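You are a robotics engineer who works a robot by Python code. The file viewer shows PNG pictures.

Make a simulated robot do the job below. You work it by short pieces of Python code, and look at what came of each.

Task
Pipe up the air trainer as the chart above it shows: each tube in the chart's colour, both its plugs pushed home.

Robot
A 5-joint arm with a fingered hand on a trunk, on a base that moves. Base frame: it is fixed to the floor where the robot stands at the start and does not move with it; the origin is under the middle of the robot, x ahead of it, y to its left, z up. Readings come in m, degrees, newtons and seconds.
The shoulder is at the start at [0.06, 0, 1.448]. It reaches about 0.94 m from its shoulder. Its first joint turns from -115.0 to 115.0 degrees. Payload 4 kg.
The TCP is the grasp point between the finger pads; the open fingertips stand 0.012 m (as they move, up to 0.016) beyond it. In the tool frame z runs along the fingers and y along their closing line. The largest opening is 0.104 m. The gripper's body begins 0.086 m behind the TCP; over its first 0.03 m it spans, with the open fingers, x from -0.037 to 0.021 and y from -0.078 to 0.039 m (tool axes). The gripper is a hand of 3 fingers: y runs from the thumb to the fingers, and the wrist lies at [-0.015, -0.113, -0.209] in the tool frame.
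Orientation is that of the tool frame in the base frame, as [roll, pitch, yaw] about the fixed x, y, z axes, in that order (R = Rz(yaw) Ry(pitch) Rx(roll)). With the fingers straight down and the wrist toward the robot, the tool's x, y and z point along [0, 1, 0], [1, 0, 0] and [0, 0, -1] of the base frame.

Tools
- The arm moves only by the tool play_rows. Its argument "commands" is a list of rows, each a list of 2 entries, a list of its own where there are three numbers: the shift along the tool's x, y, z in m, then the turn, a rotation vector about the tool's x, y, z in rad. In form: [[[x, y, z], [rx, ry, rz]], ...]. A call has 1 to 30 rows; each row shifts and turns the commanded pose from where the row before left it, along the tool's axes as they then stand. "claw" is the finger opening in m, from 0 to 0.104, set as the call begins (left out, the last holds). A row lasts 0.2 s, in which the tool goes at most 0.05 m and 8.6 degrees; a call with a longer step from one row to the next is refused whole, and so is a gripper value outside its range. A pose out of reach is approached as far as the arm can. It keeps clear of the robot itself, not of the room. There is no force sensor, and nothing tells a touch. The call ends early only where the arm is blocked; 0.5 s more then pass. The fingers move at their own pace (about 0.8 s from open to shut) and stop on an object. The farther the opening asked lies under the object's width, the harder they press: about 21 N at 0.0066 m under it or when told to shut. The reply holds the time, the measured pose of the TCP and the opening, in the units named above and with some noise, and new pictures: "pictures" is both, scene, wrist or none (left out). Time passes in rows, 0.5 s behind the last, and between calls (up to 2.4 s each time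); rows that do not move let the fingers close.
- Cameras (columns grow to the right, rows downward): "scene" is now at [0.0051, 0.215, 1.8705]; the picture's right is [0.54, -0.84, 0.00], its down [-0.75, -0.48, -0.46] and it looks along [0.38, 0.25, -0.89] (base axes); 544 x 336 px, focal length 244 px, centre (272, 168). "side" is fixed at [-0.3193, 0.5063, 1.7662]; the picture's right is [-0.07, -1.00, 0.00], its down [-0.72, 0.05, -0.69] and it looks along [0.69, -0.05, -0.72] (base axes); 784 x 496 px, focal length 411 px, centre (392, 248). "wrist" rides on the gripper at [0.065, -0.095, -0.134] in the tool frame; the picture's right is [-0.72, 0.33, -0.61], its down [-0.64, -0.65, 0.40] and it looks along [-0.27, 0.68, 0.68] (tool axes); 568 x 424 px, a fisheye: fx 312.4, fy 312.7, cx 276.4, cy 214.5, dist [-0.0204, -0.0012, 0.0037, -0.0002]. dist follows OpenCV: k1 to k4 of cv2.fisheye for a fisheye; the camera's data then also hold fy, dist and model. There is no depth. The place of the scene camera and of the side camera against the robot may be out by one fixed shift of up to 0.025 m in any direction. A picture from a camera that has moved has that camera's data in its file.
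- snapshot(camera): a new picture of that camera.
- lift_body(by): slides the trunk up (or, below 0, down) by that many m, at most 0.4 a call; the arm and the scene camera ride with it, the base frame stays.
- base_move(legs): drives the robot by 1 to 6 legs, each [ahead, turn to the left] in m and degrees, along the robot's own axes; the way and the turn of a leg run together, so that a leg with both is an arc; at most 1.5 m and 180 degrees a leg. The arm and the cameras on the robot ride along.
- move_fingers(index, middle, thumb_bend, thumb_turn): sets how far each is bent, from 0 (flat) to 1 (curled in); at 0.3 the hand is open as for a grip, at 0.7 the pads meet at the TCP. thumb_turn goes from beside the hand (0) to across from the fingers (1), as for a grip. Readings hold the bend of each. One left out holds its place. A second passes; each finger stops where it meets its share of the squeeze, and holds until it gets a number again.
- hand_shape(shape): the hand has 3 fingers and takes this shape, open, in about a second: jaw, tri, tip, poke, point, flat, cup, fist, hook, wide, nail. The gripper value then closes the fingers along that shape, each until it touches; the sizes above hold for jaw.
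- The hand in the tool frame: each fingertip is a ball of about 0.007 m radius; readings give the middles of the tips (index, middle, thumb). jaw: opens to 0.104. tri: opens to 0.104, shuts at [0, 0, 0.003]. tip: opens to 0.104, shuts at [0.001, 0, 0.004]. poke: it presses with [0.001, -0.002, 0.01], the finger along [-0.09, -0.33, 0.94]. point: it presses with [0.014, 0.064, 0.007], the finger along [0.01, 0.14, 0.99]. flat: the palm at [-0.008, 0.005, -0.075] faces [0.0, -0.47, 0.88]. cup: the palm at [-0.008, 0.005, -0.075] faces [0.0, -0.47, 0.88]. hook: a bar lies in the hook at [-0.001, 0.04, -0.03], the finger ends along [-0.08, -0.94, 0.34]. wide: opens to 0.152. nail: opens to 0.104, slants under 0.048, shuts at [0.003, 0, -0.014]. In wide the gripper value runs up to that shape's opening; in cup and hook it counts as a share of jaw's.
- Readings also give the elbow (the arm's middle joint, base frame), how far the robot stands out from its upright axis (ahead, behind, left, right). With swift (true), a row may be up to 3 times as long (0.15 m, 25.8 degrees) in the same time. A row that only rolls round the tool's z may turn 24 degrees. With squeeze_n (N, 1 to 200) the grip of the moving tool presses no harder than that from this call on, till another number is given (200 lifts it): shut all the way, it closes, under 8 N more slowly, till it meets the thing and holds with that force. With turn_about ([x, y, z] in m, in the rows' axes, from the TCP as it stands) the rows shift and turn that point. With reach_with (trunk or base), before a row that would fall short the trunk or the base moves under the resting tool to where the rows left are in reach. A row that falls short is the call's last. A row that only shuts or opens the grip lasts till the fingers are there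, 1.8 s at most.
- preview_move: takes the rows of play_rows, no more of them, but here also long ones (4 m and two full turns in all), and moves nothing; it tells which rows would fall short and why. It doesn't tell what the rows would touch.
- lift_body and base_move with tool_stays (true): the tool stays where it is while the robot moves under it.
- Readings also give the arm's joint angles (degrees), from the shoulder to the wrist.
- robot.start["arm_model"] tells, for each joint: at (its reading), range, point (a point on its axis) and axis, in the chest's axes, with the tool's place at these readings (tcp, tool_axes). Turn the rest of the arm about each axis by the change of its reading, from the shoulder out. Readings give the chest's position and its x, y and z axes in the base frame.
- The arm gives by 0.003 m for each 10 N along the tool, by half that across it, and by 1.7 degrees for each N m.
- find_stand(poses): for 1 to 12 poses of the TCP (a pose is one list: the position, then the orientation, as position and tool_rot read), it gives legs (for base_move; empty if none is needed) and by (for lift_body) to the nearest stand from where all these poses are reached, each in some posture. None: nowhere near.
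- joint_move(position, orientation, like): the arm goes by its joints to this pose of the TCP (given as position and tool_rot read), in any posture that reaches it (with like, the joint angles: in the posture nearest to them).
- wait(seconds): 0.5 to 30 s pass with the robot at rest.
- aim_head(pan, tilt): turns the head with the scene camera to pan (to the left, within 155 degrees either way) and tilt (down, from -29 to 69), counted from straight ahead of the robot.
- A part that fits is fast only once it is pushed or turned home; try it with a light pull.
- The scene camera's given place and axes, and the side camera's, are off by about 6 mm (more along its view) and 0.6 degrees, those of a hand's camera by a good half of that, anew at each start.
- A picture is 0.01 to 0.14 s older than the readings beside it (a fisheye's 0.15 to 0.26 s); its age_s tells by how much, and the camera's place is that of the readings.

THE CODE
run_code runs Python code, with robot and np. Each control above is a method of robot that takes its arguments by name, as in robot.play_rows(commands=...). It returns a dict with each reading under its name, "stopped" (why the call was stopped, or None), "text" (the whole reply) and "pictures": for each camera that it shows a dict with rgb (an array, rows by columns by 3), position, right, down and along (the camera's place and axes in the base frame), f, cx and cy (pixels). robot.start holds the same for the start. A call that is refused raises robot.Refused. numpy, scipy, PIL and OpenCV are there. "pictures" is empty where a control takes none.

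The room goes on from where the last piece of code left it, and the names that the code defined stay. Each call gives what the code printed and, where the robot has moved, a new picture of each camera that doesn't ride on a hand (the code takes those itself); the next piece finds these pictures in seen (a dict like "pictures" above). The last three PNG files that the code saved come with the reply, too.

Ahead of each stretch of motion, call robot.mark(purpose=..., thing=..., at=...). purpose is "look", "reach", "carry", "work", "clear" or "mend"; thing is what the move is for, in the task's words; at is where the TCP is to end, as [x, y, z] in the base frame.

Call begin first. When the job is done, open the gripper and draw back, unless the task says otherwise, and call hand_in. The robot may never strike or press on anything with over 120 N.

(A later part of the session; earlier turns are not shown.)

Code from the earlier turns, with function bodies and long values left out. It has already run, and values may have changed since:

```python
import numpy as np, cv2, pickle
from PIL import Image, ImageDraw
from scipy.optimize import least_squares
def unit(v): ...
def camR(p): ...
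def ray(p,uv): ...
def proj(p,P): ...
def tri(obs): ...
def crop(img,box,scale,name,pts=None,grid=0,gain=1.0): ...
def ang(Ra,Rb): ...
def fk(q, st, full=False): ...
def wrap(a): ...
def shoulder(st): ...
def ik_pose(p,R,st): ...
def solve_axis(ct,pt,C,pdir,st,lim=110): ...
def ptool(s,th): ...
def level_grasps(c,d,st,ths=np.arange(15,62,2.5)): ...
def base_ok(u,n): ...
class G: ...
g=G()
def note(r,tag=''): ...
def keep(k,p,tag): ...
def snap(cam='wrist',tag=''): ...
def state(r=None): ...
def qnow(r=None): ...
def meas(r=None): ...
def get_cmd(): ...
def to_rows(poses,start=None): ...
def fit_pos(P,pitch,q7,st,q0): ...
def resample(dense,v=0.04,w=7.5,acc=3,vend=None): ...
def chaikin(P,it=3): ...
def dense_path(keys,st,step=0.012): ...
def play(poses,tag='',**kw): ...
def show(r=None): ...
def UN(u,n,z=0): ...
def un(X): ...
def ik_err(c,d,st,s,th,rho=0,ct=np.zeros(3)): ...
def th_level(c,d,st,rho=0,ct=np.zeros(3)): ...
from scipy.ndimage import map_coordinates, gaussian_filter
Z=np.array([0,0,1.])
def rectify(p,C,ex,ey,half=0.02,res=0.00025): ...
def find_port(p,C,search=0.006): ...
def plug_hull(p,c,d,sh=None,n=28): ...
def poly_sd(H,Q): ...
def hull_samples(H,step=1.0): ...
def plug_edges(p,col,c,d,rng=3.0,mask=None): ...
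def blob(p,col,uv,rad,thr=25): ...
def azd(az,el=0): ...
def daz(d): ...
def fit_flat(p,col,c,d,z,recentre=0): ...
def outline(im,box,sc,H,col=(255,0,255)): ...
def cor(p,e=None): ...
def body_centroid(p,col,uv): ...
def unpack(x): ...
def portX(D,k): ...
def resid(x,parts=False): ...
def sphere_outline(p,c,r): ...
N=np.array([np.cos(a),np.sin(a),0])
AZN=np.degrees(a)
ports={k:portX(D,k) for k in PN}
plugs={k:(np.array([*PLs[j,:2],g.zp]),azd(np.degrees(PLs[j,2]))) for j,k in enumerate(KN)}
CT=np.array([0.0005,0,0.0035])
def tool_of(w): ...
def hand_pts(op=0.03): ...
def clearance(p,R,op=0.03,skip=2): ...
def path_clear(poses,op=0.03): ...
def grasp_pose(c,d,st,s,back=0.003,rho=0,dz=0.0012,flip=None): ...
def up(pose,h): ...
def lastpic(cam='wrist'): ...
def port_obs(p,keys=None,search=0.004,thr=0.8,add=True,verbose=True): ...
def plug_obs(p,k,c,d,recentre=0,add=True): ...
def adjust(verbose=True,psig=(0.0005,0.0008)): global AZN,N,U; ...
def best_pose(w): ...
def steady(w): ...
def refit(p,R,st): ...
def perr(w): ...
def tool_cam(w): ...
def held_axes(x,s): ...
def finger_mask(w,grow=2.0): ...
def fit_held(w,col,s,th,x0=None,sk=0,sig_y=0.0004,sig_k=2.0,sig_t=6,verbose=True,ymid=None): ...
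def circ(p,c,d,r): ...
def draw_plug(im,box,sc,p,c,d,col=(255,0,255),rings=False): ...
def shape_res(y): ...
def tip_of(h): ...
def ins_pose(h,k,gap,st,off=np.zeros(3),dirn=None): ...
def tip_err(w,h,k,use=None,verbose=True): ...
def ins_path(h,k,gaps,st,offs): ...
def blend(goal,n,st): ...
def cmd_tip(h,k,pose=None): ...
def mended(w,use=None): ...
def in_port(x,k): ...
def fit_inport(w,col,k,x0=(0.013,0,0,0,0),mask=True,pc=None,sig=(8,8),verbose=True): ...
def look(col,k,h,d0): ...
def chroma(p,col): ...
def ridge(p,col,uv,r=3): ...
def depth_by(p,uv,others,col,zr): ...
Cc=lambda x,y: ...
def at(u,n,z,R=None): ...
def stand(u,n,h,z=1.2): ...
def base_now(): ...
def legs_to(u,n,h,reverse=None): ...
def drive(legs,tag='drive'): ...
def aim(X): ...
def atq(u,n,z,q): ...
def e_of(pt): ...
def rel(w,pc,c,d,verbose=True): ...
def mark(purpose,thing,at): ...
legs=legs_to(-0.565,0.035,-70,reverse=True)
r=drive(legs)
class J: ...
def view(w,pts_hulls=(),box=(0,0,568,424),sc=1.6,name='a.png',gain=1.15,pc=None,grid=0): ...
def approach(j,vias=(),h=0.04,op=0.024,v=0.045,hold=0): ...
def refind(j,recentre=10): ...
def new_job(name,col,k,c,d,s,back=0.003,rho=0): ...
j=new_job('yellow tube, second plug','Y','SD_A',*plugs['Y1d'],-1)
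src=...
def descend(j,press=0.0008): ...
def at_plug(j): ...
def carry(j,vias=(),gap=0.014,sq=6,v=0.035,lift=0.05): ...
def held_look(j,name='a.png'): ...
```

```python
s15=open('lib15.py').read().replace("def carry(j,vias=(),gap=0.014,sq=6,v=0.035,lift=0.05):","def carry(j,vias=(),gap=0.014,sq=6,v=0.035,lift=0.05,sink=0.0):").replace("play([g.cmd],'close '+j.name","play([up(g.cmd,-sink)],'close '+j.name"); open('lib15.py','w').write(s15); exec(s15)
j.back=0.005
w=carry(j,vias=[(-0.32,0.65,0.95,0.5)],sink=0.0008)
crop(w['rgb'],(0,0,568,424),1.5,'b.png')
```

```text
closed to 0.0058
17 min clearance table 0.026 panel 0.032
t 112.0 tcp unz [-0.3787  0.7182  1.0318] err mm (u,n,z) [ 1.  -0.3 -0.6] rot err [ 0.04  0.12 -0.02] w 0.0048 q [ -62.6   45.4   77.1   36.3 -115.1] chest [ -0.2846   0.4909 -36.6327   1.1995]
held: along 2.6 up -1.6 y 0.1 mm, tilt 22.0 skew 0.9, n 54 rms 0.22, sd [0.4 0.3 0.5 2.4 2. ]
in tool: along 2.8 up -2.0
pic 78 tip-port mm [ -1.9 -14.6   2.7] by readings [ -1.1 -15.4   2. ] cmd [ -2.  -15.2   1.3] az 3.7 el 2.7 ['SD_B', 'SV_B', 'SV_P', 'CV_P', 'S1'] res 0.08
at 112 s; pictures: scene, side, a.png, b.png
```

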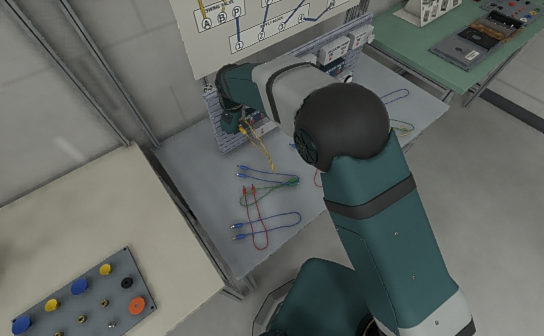

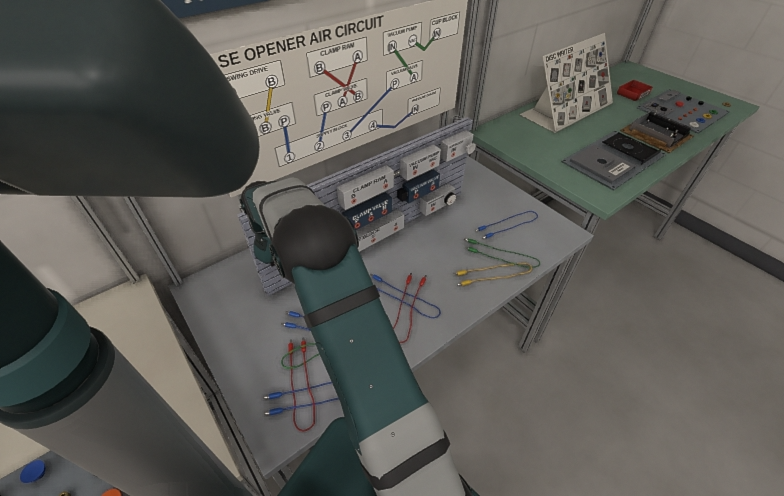

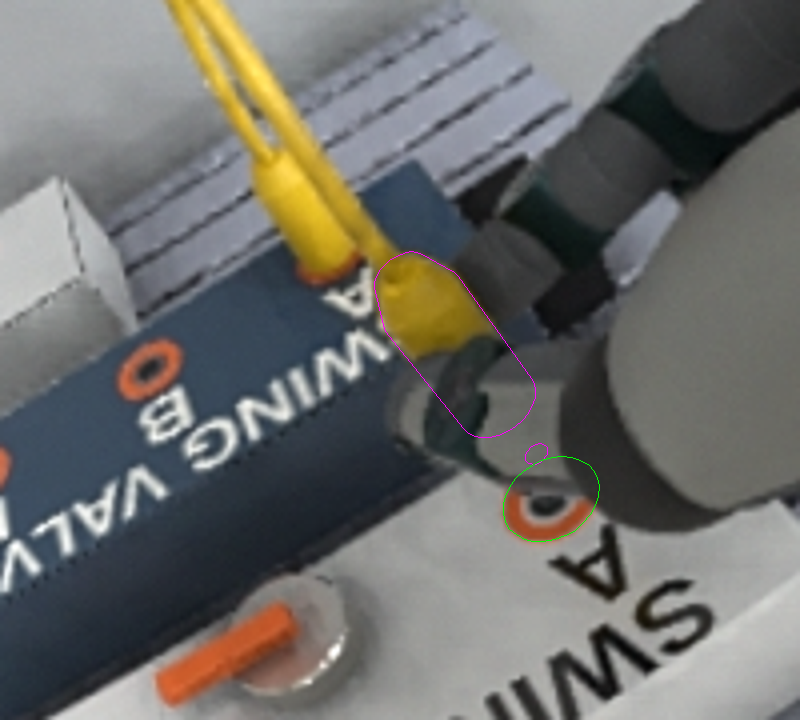

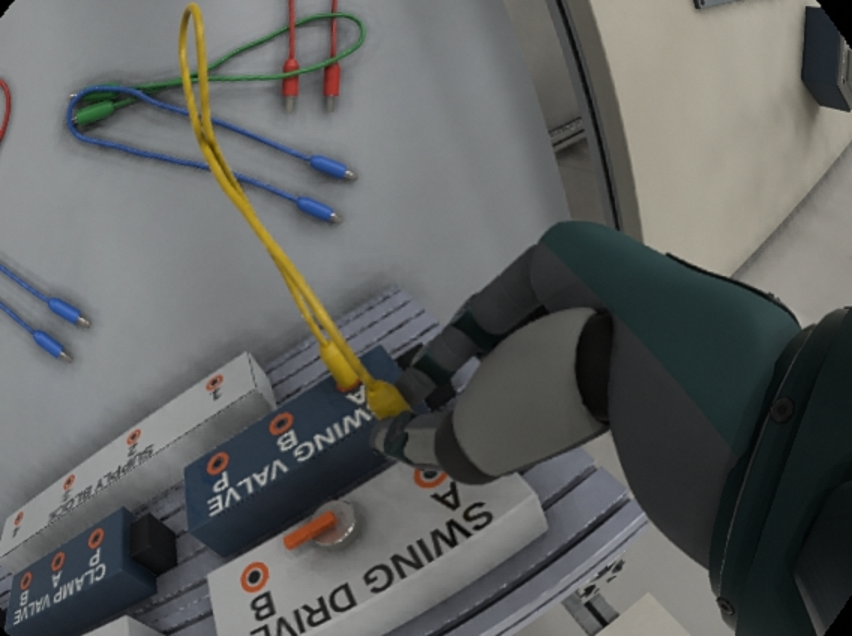

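```python
src=r'''
LAT=np.array([1,0,1.])
def line_up(j,gap=0.0045,gain=0.6,n=4):
    st=state(); j.off=gain*(cmd_tip(j.h,j.k)-j.e)*LAT
    mark('work','push '+j.name+' into '+j.k,ins_pose(j.h,j.k,-0.005,st)[0])
    poses=blend(ins_pose(j.h,j.k,gap,st,UN(*j.off)),n,st); play(poses+[poses[-1]],'near '+j.k,pictures='none'); return held_look(j,None)
def enter(j,depth=0.0062,sq=10):
    st=state(); j.off=(cmd_tip(j.h,j.k)-j.e)*LAT; im0=j.im; j.h0=j.h; print('offset',np.round(j.off*1e3,1))
    gaps=[0.003,0.0012,-0.0008,-0.0028,-0.0046,-depth,-depth]
    play(ins_path(j.h,j.k,gaps,st,[j.off]*len(gaps)),'enter '+j.k,squeeze_n=sq,pictures='none')
    w=held_look(j,None); Image.fromarray(np.hstack([np.array(im0.resize((640,576))),np.array(j.im.resize((640,576)))])).save('a.png'); return w
'''
open('lib16.py','w').write(src); exec(src)
line_up(j)
if np.hypot(j.e[0],j.e[2])<0.002: enter(j)
```

```text
held: along 2.6 up -1.7 y 0.1 mm, tilt 20.5 skew 0.3, n 53 rms 0.17, sd [0.4 0.3 0.4 2.3 1.8]
in tool: along 2.8 up -2.1
pic 79 tip-port mm [-1.  -4.2  0.5] by readings [-0.7 -4.5 -0.1] cmd [-0.2 -4.4 -0.1] az 0.5 el 1.5 ['SD_B', 'SV_B', 'SV_P', 'CV_P'] res 0.10
offset [ 0.8 -0.  -0.6]
held: along 0.5 up -2.6 y 0.1 mm, tilt 18.8 skew -0.0, n 57 rms 0.19, sd [0.4 0.3 0.4 2.2 1.7]
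in tool: along 0.2 up -3.0
pic 80 tip-port mm [ 1.2  2.3 -0.8] by readings [ 2.1  2.2 -1. ] cmd [ 1.   3.6 -0.6] az 0.6 el 1.3 ['SD_B', 'SV_B', 'SV_P'] res 0.10
at 116 s; pictures: scene, side, a.png
```

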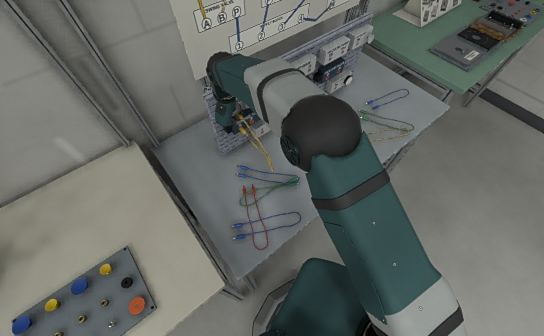

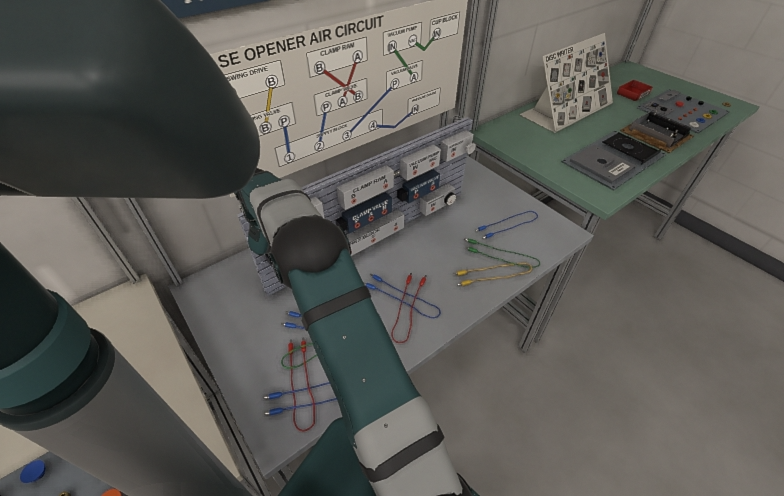

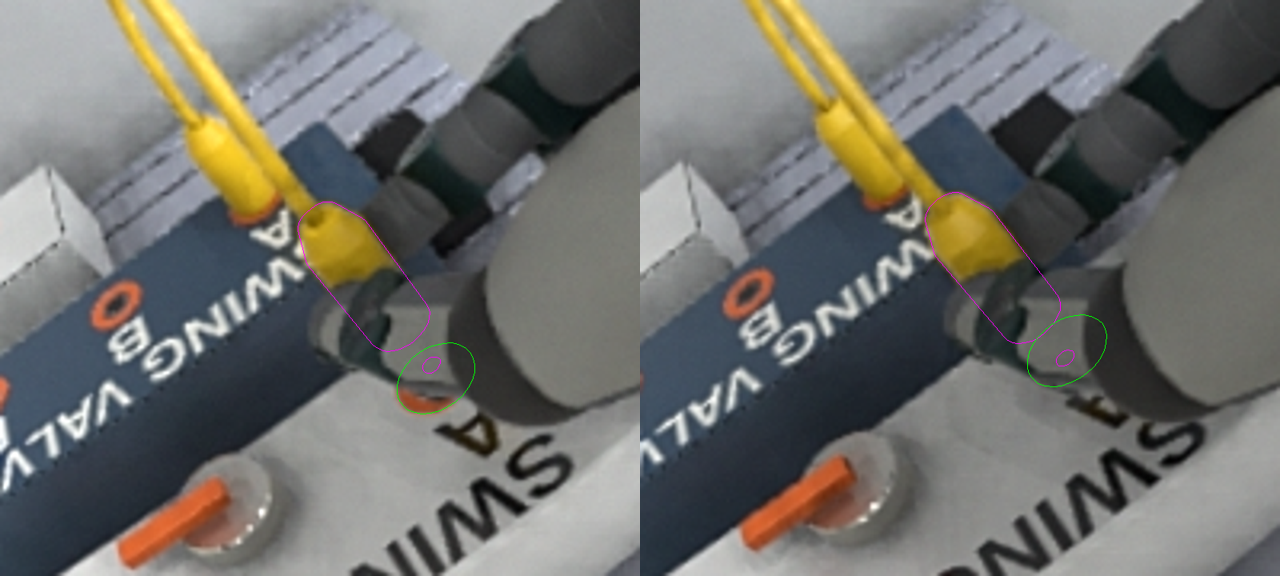

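```python
st=state(); im0=j.im
play(ins_path(j.h0,j.k,[-0.0068,-0.0076,-0.0084,-0.0084],st,[[0.0001,0,0.0]]*4),'enter '+j.k,pictures='none')
w=held_look(j,None); Image.fromarray(np.hstack([np.array(im0.resize((640,576))),np.array(j.im.resize((640,576)))])).save('a.png')
```

```text
held: along 0.5 up -3.0 y 0.1 mm, tilt 20.4 skew -0.4, n 57 rms 0.13, sd [0.4 0.3 0.4 2.2 1.7]
in tool: along 0.2 up -3.3
pic 81 tip-port mm [ 1.   2.9 -0.3] by readings [ 1.6  2.4 -0.5] cmd [ 1.1  5.8 -0.7] az -0.8 el 0.3 ['SD_B', 'SV_B', 'SV_P'] res 0.05
at 117 s; pictures: scene, side, a.png
```

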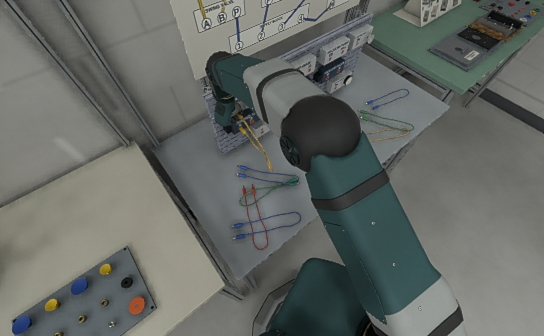

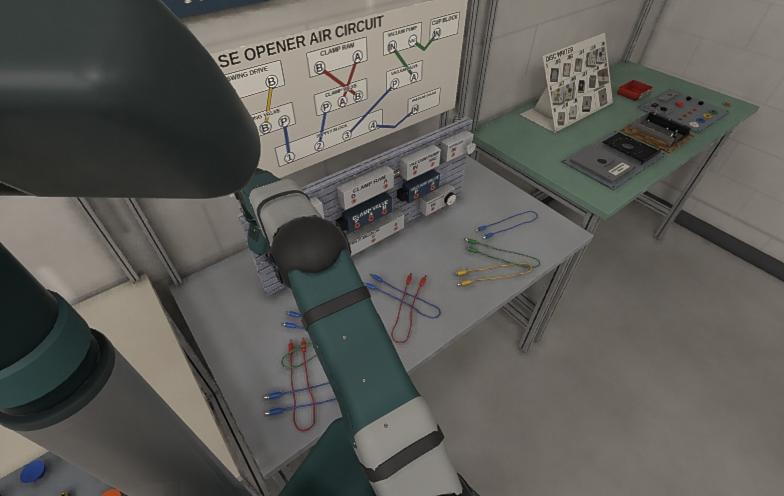

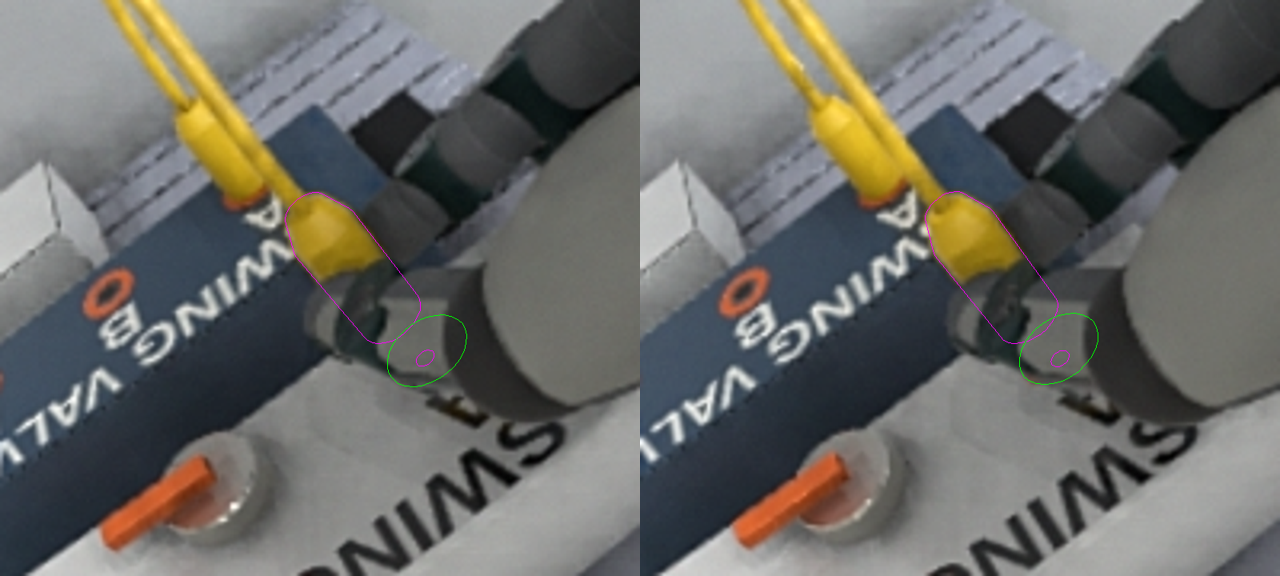

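```python
src=r'''
def deep_pose(j,c,d,th2,deep=0.0035,back=0.005):
    pt=ptool(j.s,th2); ct=CT+deep*e_of(pt); L=solve_axis(ct,pt,c-back*d,d,state()); return L[0][1],L[0][2]
def port_look(j,x0,name=None,sig=(4,4),box=(150,190,350,370)):
    w=steady(snap(tag=j.name)); j.w=w; j.xi,j.pc,E=fit_inport(w,j.col,j.k,x0,sig=sig); j.n=len(E); j.hp=rel(w,j.pc,*in_port(j.xi,j.k))
    im=crop(w['rgb'],box,3.2,None,gain=1.4); draw_plug(im,box,3.2,j.pc,*in_port(j.xi,j.k)); j.im=im
    if name: im.save(name)
    return w
def regrip(j,th2=None,op=0.022,depth=None):
    st=state(); j.th2=th2 or float(np.clip(np.degrees(np.arcsin(j.h[1][2])),36,48)); depth=depth or max(j.e[1],0.0025)
    c,d=in_port([depth,0,3,0,0],j.k); goal=deep_pose(j,c,d,j.th2); mark('work','take '+j.name+' deeper for the push',goal[0])
    poses=[g.cmd]+blend(goal,3+int(ang(g.cmd[1],goal[1])/5),st); print(path_clear(poses,op)); play(poses+[poses[-1]],'regrip '+j.k,claw=op,pictures='none')
    return port_look(j,(depth,0,3,0,0),'a.png',sig=(8,8))
def shut_deep(j):
    st=state(); ct,dt=j.hp; e=e_of(dt); want=CT+0.0035*e+0.005*dt; dl=ct-want; dl=dl*np.where(np.abs(dl)>0.0008,1,0)
    goal=refit(g.cmd[0]+g.cmd[1]@dl,g.cmd[1],st); print('shift mm',np.round(dl*1e3,1))
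    if np.linalg.norm(dl)>0.0015: play(blend(goal,2,st),'centre '+j.k,pictures='none')
    play([g.cmd]*2,'shut '+j.k,claw=0.0,squeeze_n=21,pictures='none'); port_look(j,j.xi); j.h=j.hp
def push(j,to,first=False,off=(0,0,0),step=0.002):
    st=state(); mark('work','push '+j.name+' home in '+j.k,ins_pose(j.h,j.k,-0.014,st)[0]); poses=[]
    if first: poses=blend(ins_pose(j.h,j.k,-(j.xi[0]+0.001),st,UN(*off)),2,st); d0=j.xi[0]+0.001
    else: d0=cmd_tip(j.h,j.k)[1]
    n=max(2,int(np.ceil(abs(to-d0)/step))); gaps=list(-np.linspace(d0,to,n+1)[1:]); gaps.append(gaps[-1])
    poses+=ins_path(j.h,j.k,gaps,st,[off]*len(gaps)); play(poses,'push '+j.k,pictures='none')
    w=port_look(j,(min(max(to-0.008,j.xi[0]),0.0135),0,0,0,0),sig=(4,3)); j.e=tip_err(w,j.h,j.k); return w
def side_by(ims,name='a.png'): Image.fromarray(np.hstack([np.array(i) for i in ims])).save(name)
'''
open('lib17.py','w').write(src); exec(src)
w=regrip(j,th2=38)
```

```text
min clearance table 0.225 panel 0.005
pic 82 SD_A depth 2.2 mm az 1.6 el 4.1 off [-0.1 -0. ] n 68 rms 0.18 sd [1.1 0.4 1.9]
in tool: along 4.0 up 1.9 y 0.7 tilt 35.9 skew 0.3
at 119 s; pictures: scene, side, a.png
```

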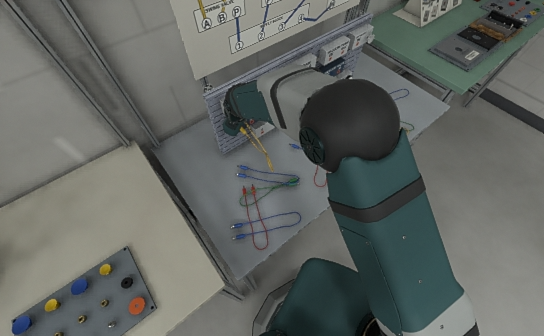

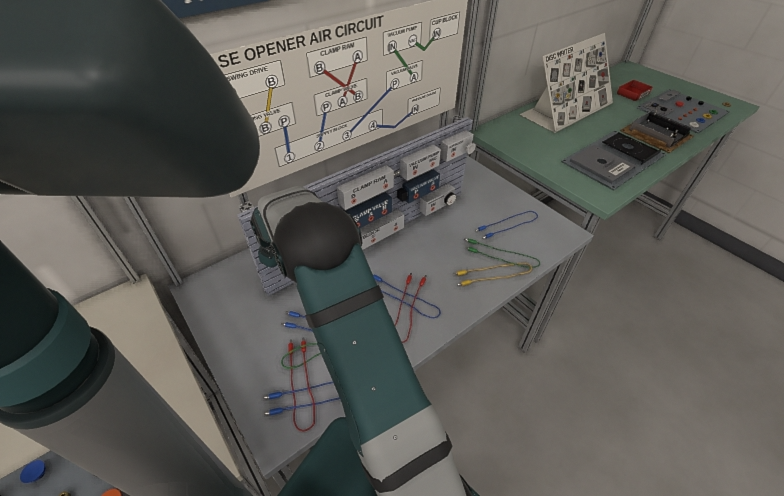

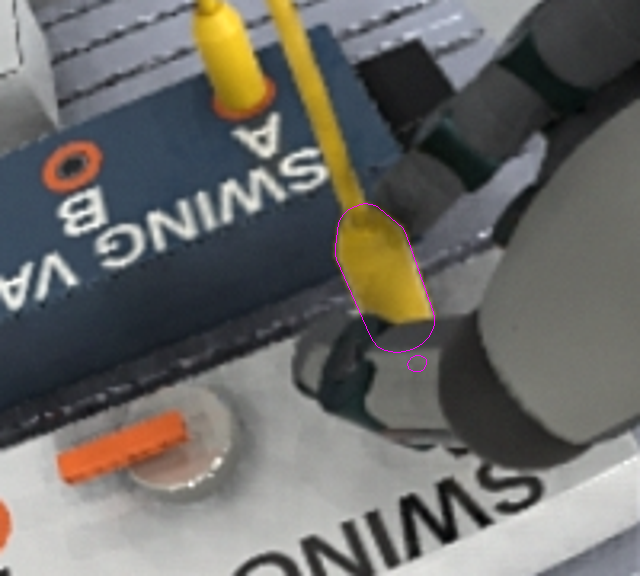

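```python
shut_deep(j); i0=j.im
push(j,0.019,first=True); show(); i1=j.im
side_by([i0,i1])
```

```text
shift mm [1.8 0.  0. ]
pic 83 SD_A depth 2.1 mm az 3.1 el 2.8 off [0.1 0. ] n 37 rms 0.22 sd [1.5 0.7 2.2]
in tool: along 4.8 up 2.6 y -0.2 tilt 35.6 skew 2.4
pic 84 SD_A depth 13.4 mm az -0.1 el 0.6 off [-0.1  0.1] n 39 rms 0.17 sd [1.  0.9 2.1]
in tool: along 3.3 up 2.0 y -0.2 tilt 35.1 skew 1.8
pic 84 tip-port mm [-0.4 14.9  0.2] by readings [-0.2 13.9 -0.7] cmd [ 0. 19.  0.] az -0.0 el -0.3 ['SD_B', 'CR_B', 'SV_B', 'SV_P', 'CV_P', 'S1'] res 0.08
t 124.0 tcp unz [-0.3773  0.7448  1.028 ] err mm (u,n,z) [-0.5 -5.4 -0.5] rot err [-0.24  0.2  -0.08] w 0.005 q [ -62.6   46.5   79.    25.2 -120.2] chest [ -0.2863   0.4899 -36.6361   1.1981]
at 124 s; pictures: scene, side, a.png
```

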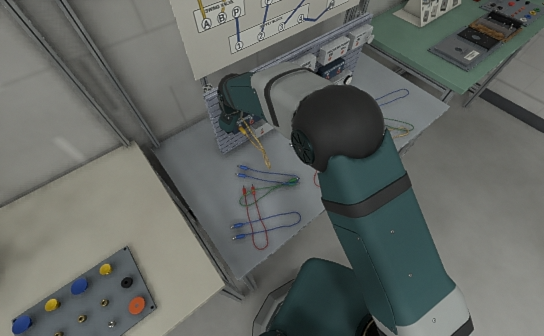

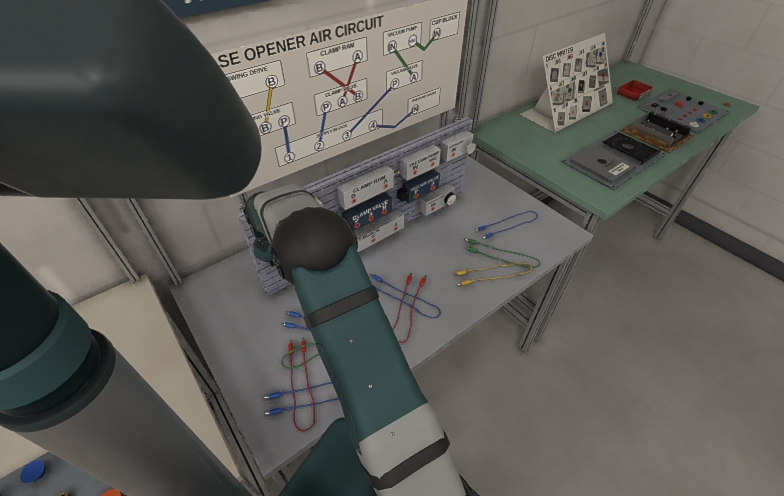

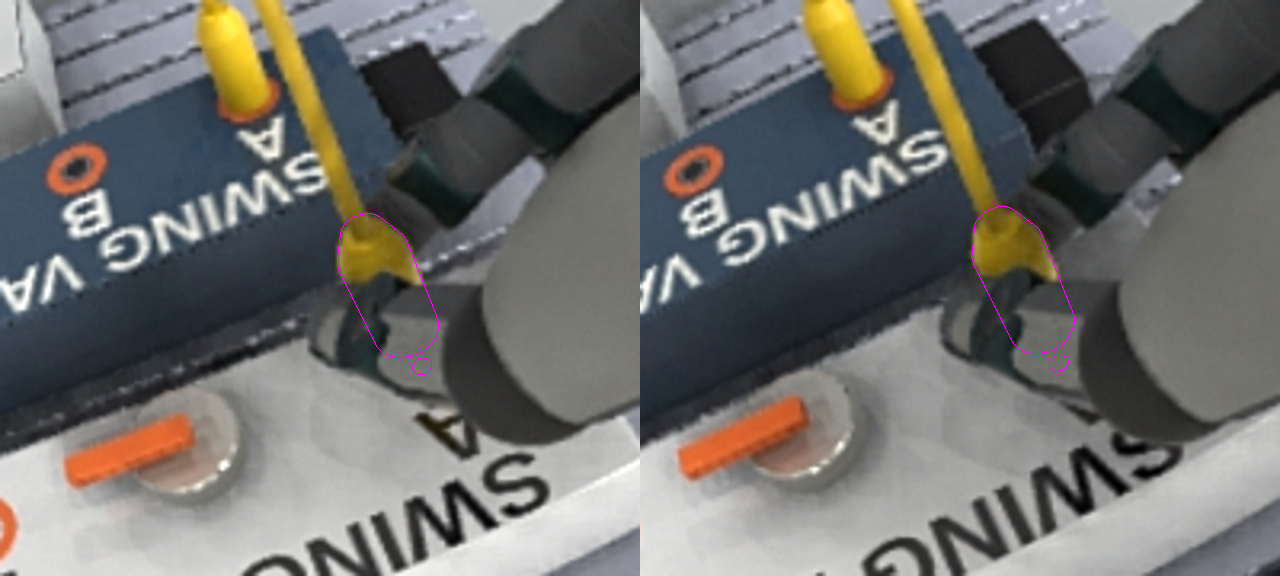

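```python
push(j,0.023); i0=j.im
push(j,0.008,step=0.004); i1=j.im; show()
side_by([i0,i1])
```

```text
pic 85 SD_A depth 13.8 mm az 0.4 el 1.8 off [-0.  0.] n 36 rms 0.31 sd [1.3 0.9 2.7]
in tool: along 3.2 up 2.0 y -0.1 tilt 33.9 skew 1.2
pic 85 tip-port mm [-0.2 15.5 -0. ] by readings [ 0.1 15.3 -1. ] cmd [-0. 23.  0.] az -0.0 el -0.3 ['SD_B', 'CR_B', 'SV_B', 'SV_P', 'CV_P', 'S1'] res 0.07
pic 86 SD_A depth 14.3 mm az 0.8 el -0.9 off [-0.1  0.1] n 42 rms 0.21 sd [1.1 0.9 2.1]
in tool: along 7.1 up 2.6 y 1.2 tilt 35.8 skew 3.7
pic 86 tip-port mm [ 0.8 12.   1.4] by readings [ 1.7 12.1  1.3] cmd [-0.  8.  0.] az 0.1 el 0.2 ['SD_B', 'CR_B', 'SV_B', 'SV_P', 'CV_P', 'S1'] res 0.07
t 126.1 tcp unz [-0.3747  0.7422  1.029 ] err mm (u,n,z) [2.1 3.  0.5] rot err [-0.04 -0.3   0.05] w 0.0043 q [ -62.5   45.4   81.    23.7 -120.5] chest [ -0.2836   0.4915 -36.6041   1.2001]
at 126 s; pictures: scene, side, a.png
```

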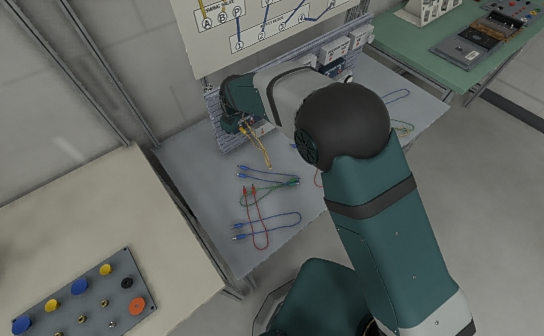

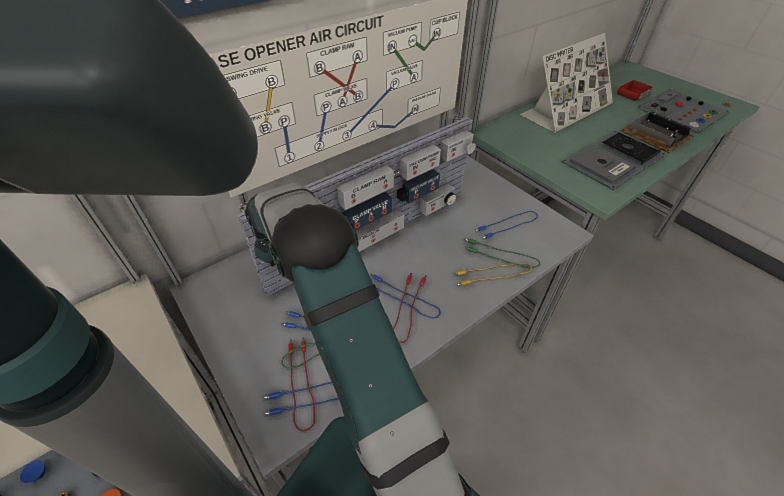

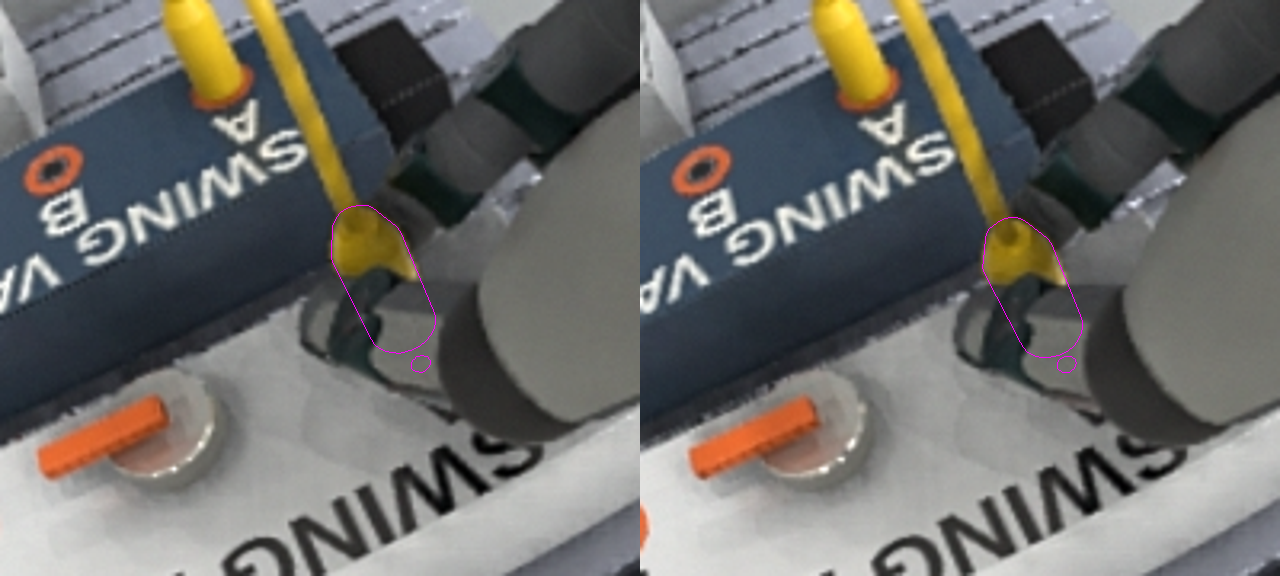

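```python
src=r'''
def release(j,e=0.045,back=0.03,op=0.026,extra=()):
    st=state(); p0,R=ins_pose(j.h,j.k,-0.012,st); ew=R@e_of(j.h[1])
    keys=[g.cmd,refit(p0+0.018*ew-0.003*N,R,st),refit(p0+e*ew-back*N,R,st)]+list(extra); mark('clear',j.name+' in '+j.k,keys[-1][0])
    poses=[(p0,R)]*2; keys[0]=poses[0]; poses+=resample(dense_path(keys,st,0.004),v=0.02,acc=3,vend=2); print(len(poses),path_clear(poses,op))
    play(poses,'off '+j.k,claw=op,pictures='none'); w=steady(snap(tag='seated '+j.k)); j.w=w; return w
def seat(w,col,k,sc=5,half=40,pc=None):
    """depth of a seated plug, its axis held on the port's"""
    pc=pc or mended(w); x=np.array([0.0135,0,0,0,0]); m=finger_mask(w) if w['cam']=='wrist' else None
    for rng in(3,2,1.5):
        E=plug_edges(pc,col,*in_port(x,k),rng,m)
        if len(E)<10: print(k,'not seen'); break
        f=lambda x:np.r_[poly_sd(plug_hull(pc,*in_port(x,k)),E)/0.8,x[3:]/0.00015,x[1:3]/1.0]
        so=least_squares(f,x,x_scale=[1e-3,3,3,1e-3,1e-3],loss='soft_l1'); x=so.x
    else: print('seat pic',w['id'],k,'depth %.1f +-%.1f az %.1f el %.1f n %d rms %.2f view %.0f'%(x[0]*1e3,1e3*np.sqrt(np.linalg.inv(so.jac.T@so.jac)[0,0]),x[1],x[2],len(E),np.sqrt(np.mean(np.minimum(f(x)[:len(E)]*.8,1)**2)),np.degrees(np.arccos(unit(ports[k]-pc['position'])@N))))
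    uv=proj(pc,ports[k]-0.012*N); box=[int(uv[0])-half,int(uv[1])-half,int(uv[0])+half,int(uv[1])+half]
    return crop(w['rgb'],box,sc,None,gain=1.4)
'''
open('lib18.py','w').write(src); exec(src)
w=release(j,e=0.05,back=0.04)
side_by([seat(w,'Y','SD_A'),seat(w,'Y','SV_A')]); view(w,name='b.png')
for i in (79,82,84): seat(g.pics[i],'Y','SV_A')
sn=snap('scene'); crop(sn['rgb'],(200,90,340,250),5,'c.png',gain=1.3,grid=20)
```

```text
7 min clearance table 0.227 panel 0.012
seat pic 87 SD_A depth 14.1 +-0.4 az 0.5 el 0.1 n 80 rms 0.21 view 38
seat pic 87 SV_A depth 13.6 +-0.4 az 0.3 el 0.4 n 71 rms 0.26 view 51
seat pic 79 SV_A depth 14.0 +-0.3 az 0.6 el -0.4 n 63 rms 0.21 view 58
seat pic 82 SV_A depth 13.7 +-0.3 az 0.3 el -0.1 n 90 rms 0.20 view 50
seat pic 84 SV_A depth 13.8 +-0.3 az 0.3 el -0.4 n 94 rms 0.18 view 54
at 128 s; pictures: scene, side, a.png, b.png, c.png
```

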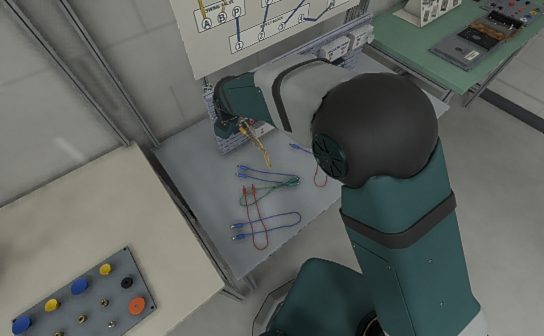

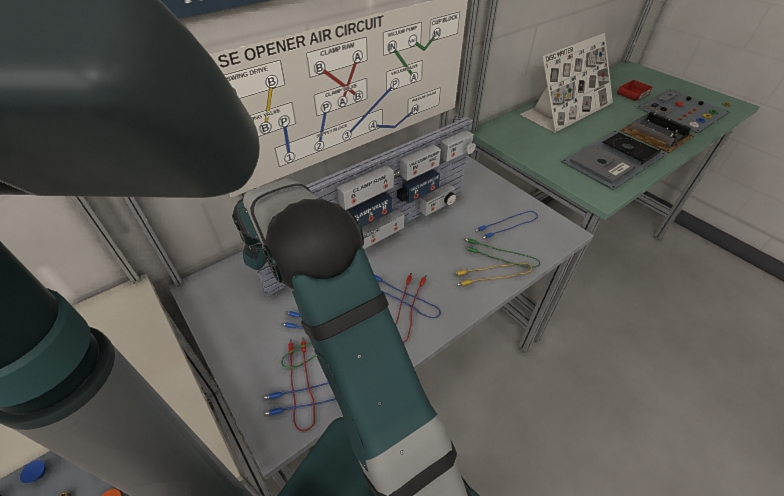

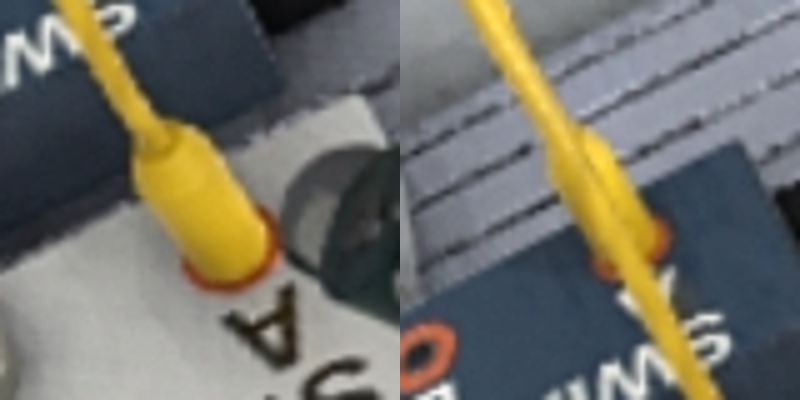

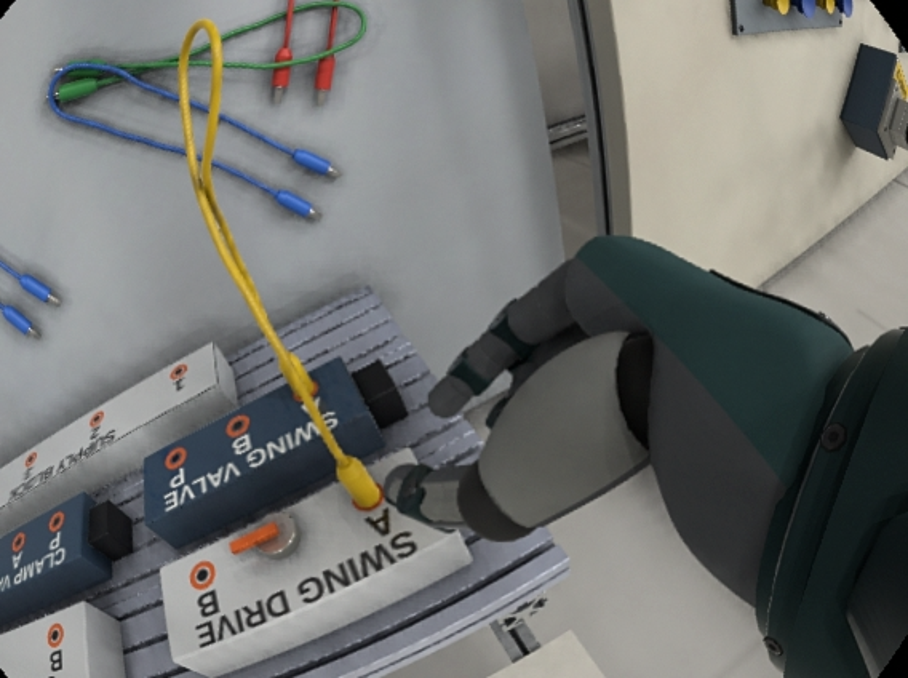

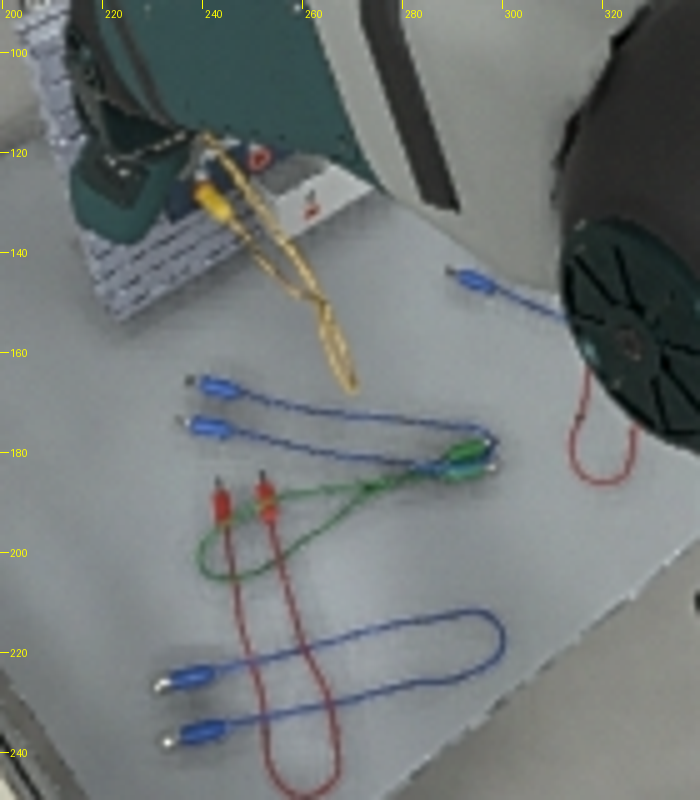

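```python
pc=mended(w); ps=cor(sn)
print(un(tri([(pc,(203/1.6,20/1.6)),(ps,(270,167))])[0]),tri([(pc,(203/1.6,20/1.6)),(ps,(270,167))])[1])
for xy in [(185,70),(188,140),(205,200),(218,70),(212,130),(235,270),(270,330)]:
    uv=ridge(w,'Y',(xy[0]/1.6-.5,xy[1]/1.6-.5),2); dd=ray(pc,uv); ds=np.arange(0.12,0.36,0.0005); X=pc['position']+np.outer(ds,dd)
    q_=proj(ps,X); v=gaussian_filter(map_coordinates(chroma(sn,'Y'),[q_[:,1],q_[:,0]],order=1),3); print(xy,[np.round(un(X[i]),3) for i in range(1,len(v)-1) if v[i]>9 and v[i]>=v[i-1] and v[i]>v[i+1]])
print(un(g.cmd[0]),[un(a) for a in g.cmd[1].T],un(pc['position']))
for k_ in('B1a','B1b'):
    r_=fit_flat(pc,'B',*plugs[k_],g.zp); print(un(r_[0]),daz(r_[1]),r_[3],th_level(r_[0],r_[1],state()))
```

```text
[-0.4026  0.5517  0.9767] [np.float64(0.002926707125700715), np.float64(0.002926707125700778)]
(185, 70) []
(188, 140) [array([-0.369,  0.603,  0.881])]
(205, 200) [array([-0.367,  0.63 ,  0.926])]
(218, 70) [array([-0.399,  0.571,  0.99 ]), array([-0.399,  0.571,  0.963])]
(212, 130) [array([-0.387,  0.593,  0.969]), array([-0.386,  0.596,  0.952])]
(235, 270) [array([-0.37 ,  0.654,  0.971]), array([-0.362,  0.681,  0.906])]
(270, 330) [array([-0.373,  0.679,  0.99 ])]
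[-0.4129  0.7032  1.0631] [array([ 0.3893, -0.81  , -0.4385]), array([-0.708 ,  0.0414, -0.705 ]), array([ 0.5892,  0.5849, -0.5574])] [-0.3979  0.5669  1.1786]
[-0.4157  0.7027  0.7868] 36.48897059734813 0.21031348676362122 [(1, 42.45176090850501, array([-58.7662,  72.979 ,  91.5688, -38.4435,  56.6568]))]
[-0.442   0.6766  0.7868] 40.93903540520029 0.20096137920359458 [(1, 38.1474125082467, array([-60.7068,  70.0422,  97.3521, -38.4875,  52.537 ]))]
at 128 s; pictures: none, as the robot has not moved
```

```python
st=state()
def down_q(u,n,z,st=None):
    st=state() if st is None else st; return fit_pos(UN(u,n,z),127.0,0.0,st,[-50,50,100,-20,0])
def down(u,n,z): return fk(down_q(u,n,z),state())
k1=atq(-0.39,0.66,1.10,ik_pose(*g.cmd,st)[0]*0.7+0.3*down_q(-0.31,0.6,1.08))
keys=[g.cmd,k1,down(-0.30,0.60,1.09),down(-0.295,0.60,0.89)]
A=resample(dense_path(keys,st),v=0.045,w=8.3,acc=2,vend=2)
Bp=resample(dense_path([A[-1],down(-0.38,0.615,0.88),down(-0.47,0.66,0.88),down(-0.515,0.705,0.88)],st),v=0.03,acc=2,vend=2)
print(len(A),len(Bp),path_clear(A+Bp,0.0),un(A[-1][1][:,2]))
mark('work','bend the yellow loop aside',Bp[-1][0])
play(A+Bp,'sweep loop',claw=0.0,squeeze_n=5,pictures='none'); show()
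w=steady(snap()); view(w); sn=snap('scene'); crop(sn['rgb'],(170,90,340,250),4.5,'c.png',gain=1.3)
```

```text
20 10 min clearance table 0.104 panel 0.032 [ 0.1082  0.2537 -0.9612]
t 135.2 tcp unz [-0.5145  0.7055  0.8784] err mm (u,n,z) [ 0.5  0.5 -1.6] rot err [ 0.16  0.12 -0.06] w 0.0002 q [-69.6  56.3  99.6 -28.9   0.3] chest [ -0.2853   0.4915 -36.6281   1.1993]
at 135 s; pictures: scene, side, a.png, c.png
```

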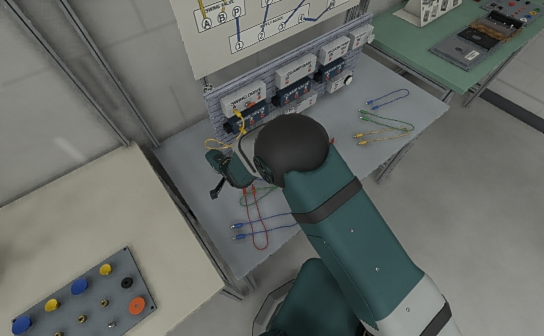

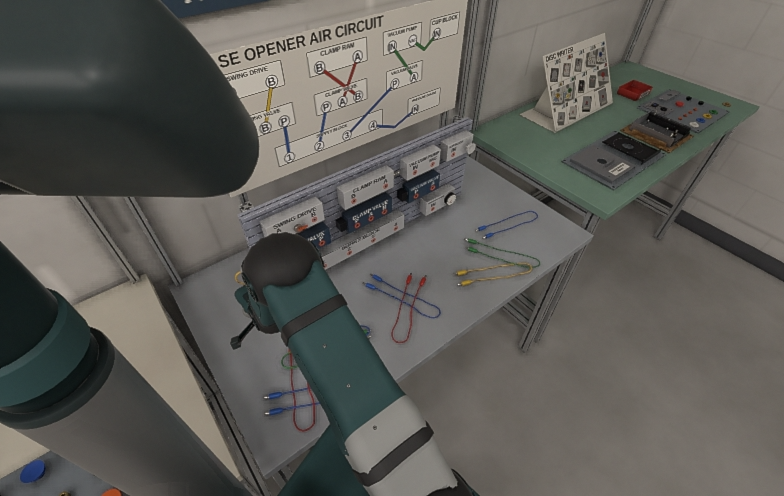

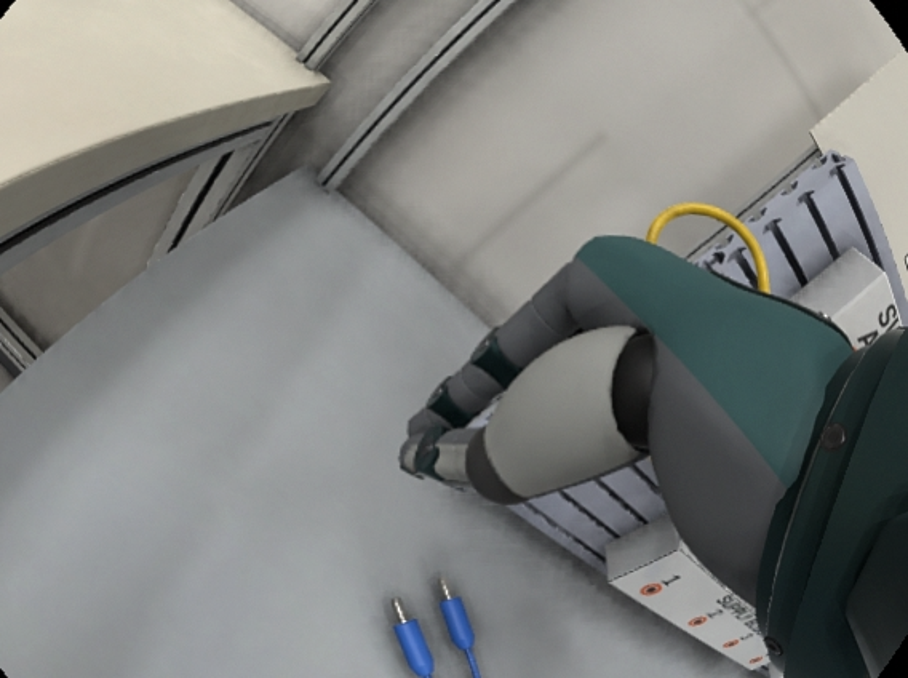

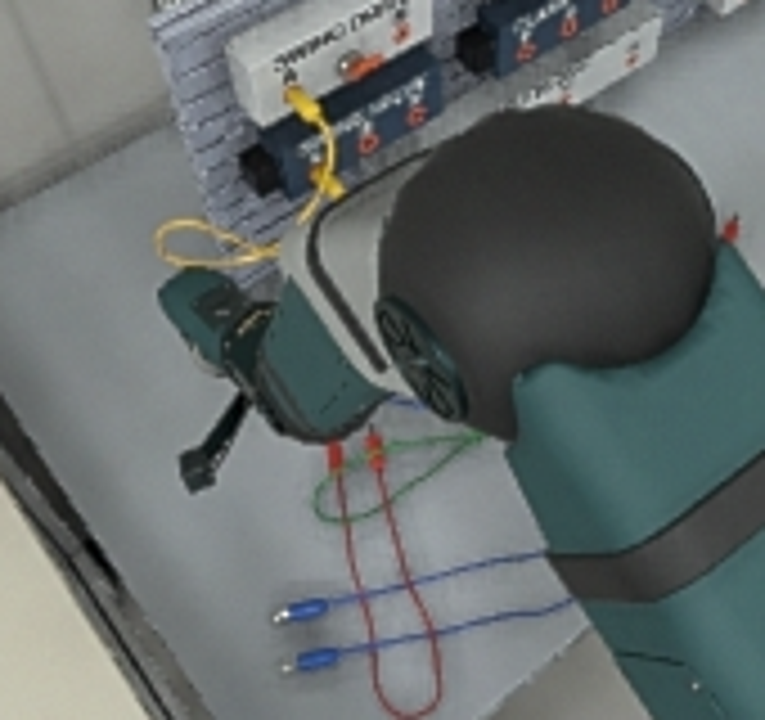

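```python
st=state()
for L in (0.06,0.08,0.10,0.12,0.14):
    s_=st.copy(); s_[:2]+=L*np.array([np.cos(np.radians(st[2])),np.sin(np.radians(st[2]))]); print(L,un(shoulder(s_)))
    for k_ in('B3b','B3a','B1a','B1b','B2a','B2b'):
        try: p,R,th,q=grasp_pose(*plugs[k_],s_,1,dz=0.002); print('   ',k_,round(th),clearance(p,R,0.024)[:2],end='')
        except Exception as e: print(k_,e,end='')
    print()
    for k_ in('S3','VV_P'):
        L_=solve_axis(CT,ptool(1,42),ports[k_]-0.008*N,N,s_); print('   ',k_,[(round(o[0]),np.round(o[3])) for o in L_[:1]],end='')
    print()
```

```text
0.06 [-0.4541  0.0765  1.1993]
    B3b 42 (np.float64(0.011), 7)    B3a 33 (np.float64(0.017), 7)    B1a 53 (np.float64(0.004), 7)    B1b 47 (np.float64(0.008), 7)    B2a 29 (np.float64(0.019), 3)    B2b 33 (np.float64(0.017), 7)
    S3 [(23, array([-39.,  76.,  60.,   6.,  81.]))]    VV_P []
0.08 [-0.4352  0.0832  1.1993]
    B3b 44 (np.float64(0.009), 7)    B3a 34 (np.float64(0.016), 7)    B1a 58 (np.float64(0.001), 7)    B1b 51 (np.float64(0.005), 7)    B2a 32 (np.float64(0.017), 7)    B2b 36 (np.float64(0.015), 7)
    S3 [(24, array([-40.,  73.,  65.,   3.,  82.]))]    VV_P [(13, array([-30.,  81.,  34.,  21.,  69.]))]
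0.1 [-0.4164  0.0899  1.1993]
    B3b 47 (np.float64(0.008), 7)    B3a 36 (np.float64(0.015), 7)    B1a 64 (np.float64(-0.003), 7)    B1b 56 (np.float64(0.002), 7)    B2a 35 (np.float64(0.015), 7)    B2b 41 (np.float64(0.012), 7)
    S3 [(25, array([-41.,  71.,  70.,   1.,  83.]))]    VV_P [(14, array([-31.,  75.,  45.,  16.,  70.]))]
0.12 [-0.3975  0.0966  1.1993]
    B3b 49 (np.float64(0.006), 7)    B3a 38 (np.float64(0.013), 7)B1a no level grasp    B1b 62 (np.float64(-0.002), 7)    B2a 39 (np.float64(0.013), 7)    B2b 45 (np.float64(0.009), 7)
    S3 [(26, array([-42.,  69.,  74.,  -1.,  85.]))]    VV_P [(15, array([-32.,  71.,  53.,  13.,  71.]))]
0.14 [-0.3787  0.1033  1.1993]
    B3b 53 (np.float64(0.004), 7)    B3a 40 (np.float64(0.012), 7)B1a no level graspB1b no level grasp    B2a 44 (np.float64(0.01), 7)    B2b 51 (np.float64(0.005), 7)
    S3 [(27, array([-44.,  68.,  78.,  -3.,  86.]))]    VV_P [(16, array([-32.,  68.,  60.,  10.,  72.]))]
at 135 s; pictures: none, as the robot has not moved
```

```python
src=r'''
def ahead(L,turn=0,st=None):
    s=(state() if st is None else st).copy(); s[:2]+=L*np.array([np.cos(np.radians(s[2])),np.sin(np.radians(s[2]))]); s[2]+=turn; return s
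def after(legs):
    s=state()
    for L,t in legs: s=ahead(L,t,s)
    return s
def goto_q(q,vias=(),op=None,v=0.045,tag='move',hold=0):
    st=state(); q0=ik_pose(*g.cmd,st)[0]; keys=[g.cmd]+[atq(u,n,z,q0+f*(q-q0)) for u,n,z,f in vias]+[fk(q,st)]
    poses=[g.cmd]*hold+resample(dense_path(keys,st),v=v,w=8.2,acc=2.5,vend=3); print(len(poses),path_clear(poses),'ends',un(poses[-1][0]))
    kw={} if op is None else {'claw':op}
    return play(poses,tag,pictures='none',**kw)
def hover_q(j,s_,h=0.1):
    p,R,th,q=grasp_pose(j.c,j.d,s_,j.s,back=j.back,rho=j.rho); return ik_pose(*up((p,R),h),s_)[0]
'''
open('lib19.py','w').write(src); exec(src)
s14=open('lib14.py').read().replace("keys+=[up((p,R),h+0.035),up((p,R),h)]","keys+=([up((p,R),h+0.035)] if np.linalg.norm((keys[-1][0]-p)[:2])>0.03 else [])+[up((p,R),h)]"); open('lib14.py','w').write(s14); exec(s14)
j=new_job('blue tube 1, first plug','B','S3',*plugs['B3b'],1,back=0.004)
legs=[[0.12,0.0]]; mark('reach',j.name,j.c)
goto_q(hover_q(j,after(legs),0.09),vias=[(-0.47,0.63,0.89,0.25)],op=0.024)
drive(legs)
w=approach(j,h=0.04)
```

```text
12 min clearance table 0.096 panel 0.034 ends [-0.2596  0.6214  0.8801]
base [-0.4513  0.0769] -70.35879034470958 shoulder [-0.3948  0.0971  1.1993] tcp [-0.1423  0.6644  0.8795]
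tilt 49.8 q [-43.  73. 100. -52.  63.] clear (np.float64(0.005), 7, np.float64(0.098), 2)
4 min clearance table 0.045 panel 0.096
pic 92 off cmd mm [-0.   0.3  2. ] deg [ 0.12 -0.07  0.02]
ports seen ['S1'] shift [-3.2 -1.1  2.8]
<string>:59: RuntimeWarning: invalid value encountered in divide
Traceback (most recent call last):
  File "code80", line 23, in <module>
    w=approach(j,h=0.04)
ValueError: arange: cannot compute length
at 143 s; pictures: scene, side
```

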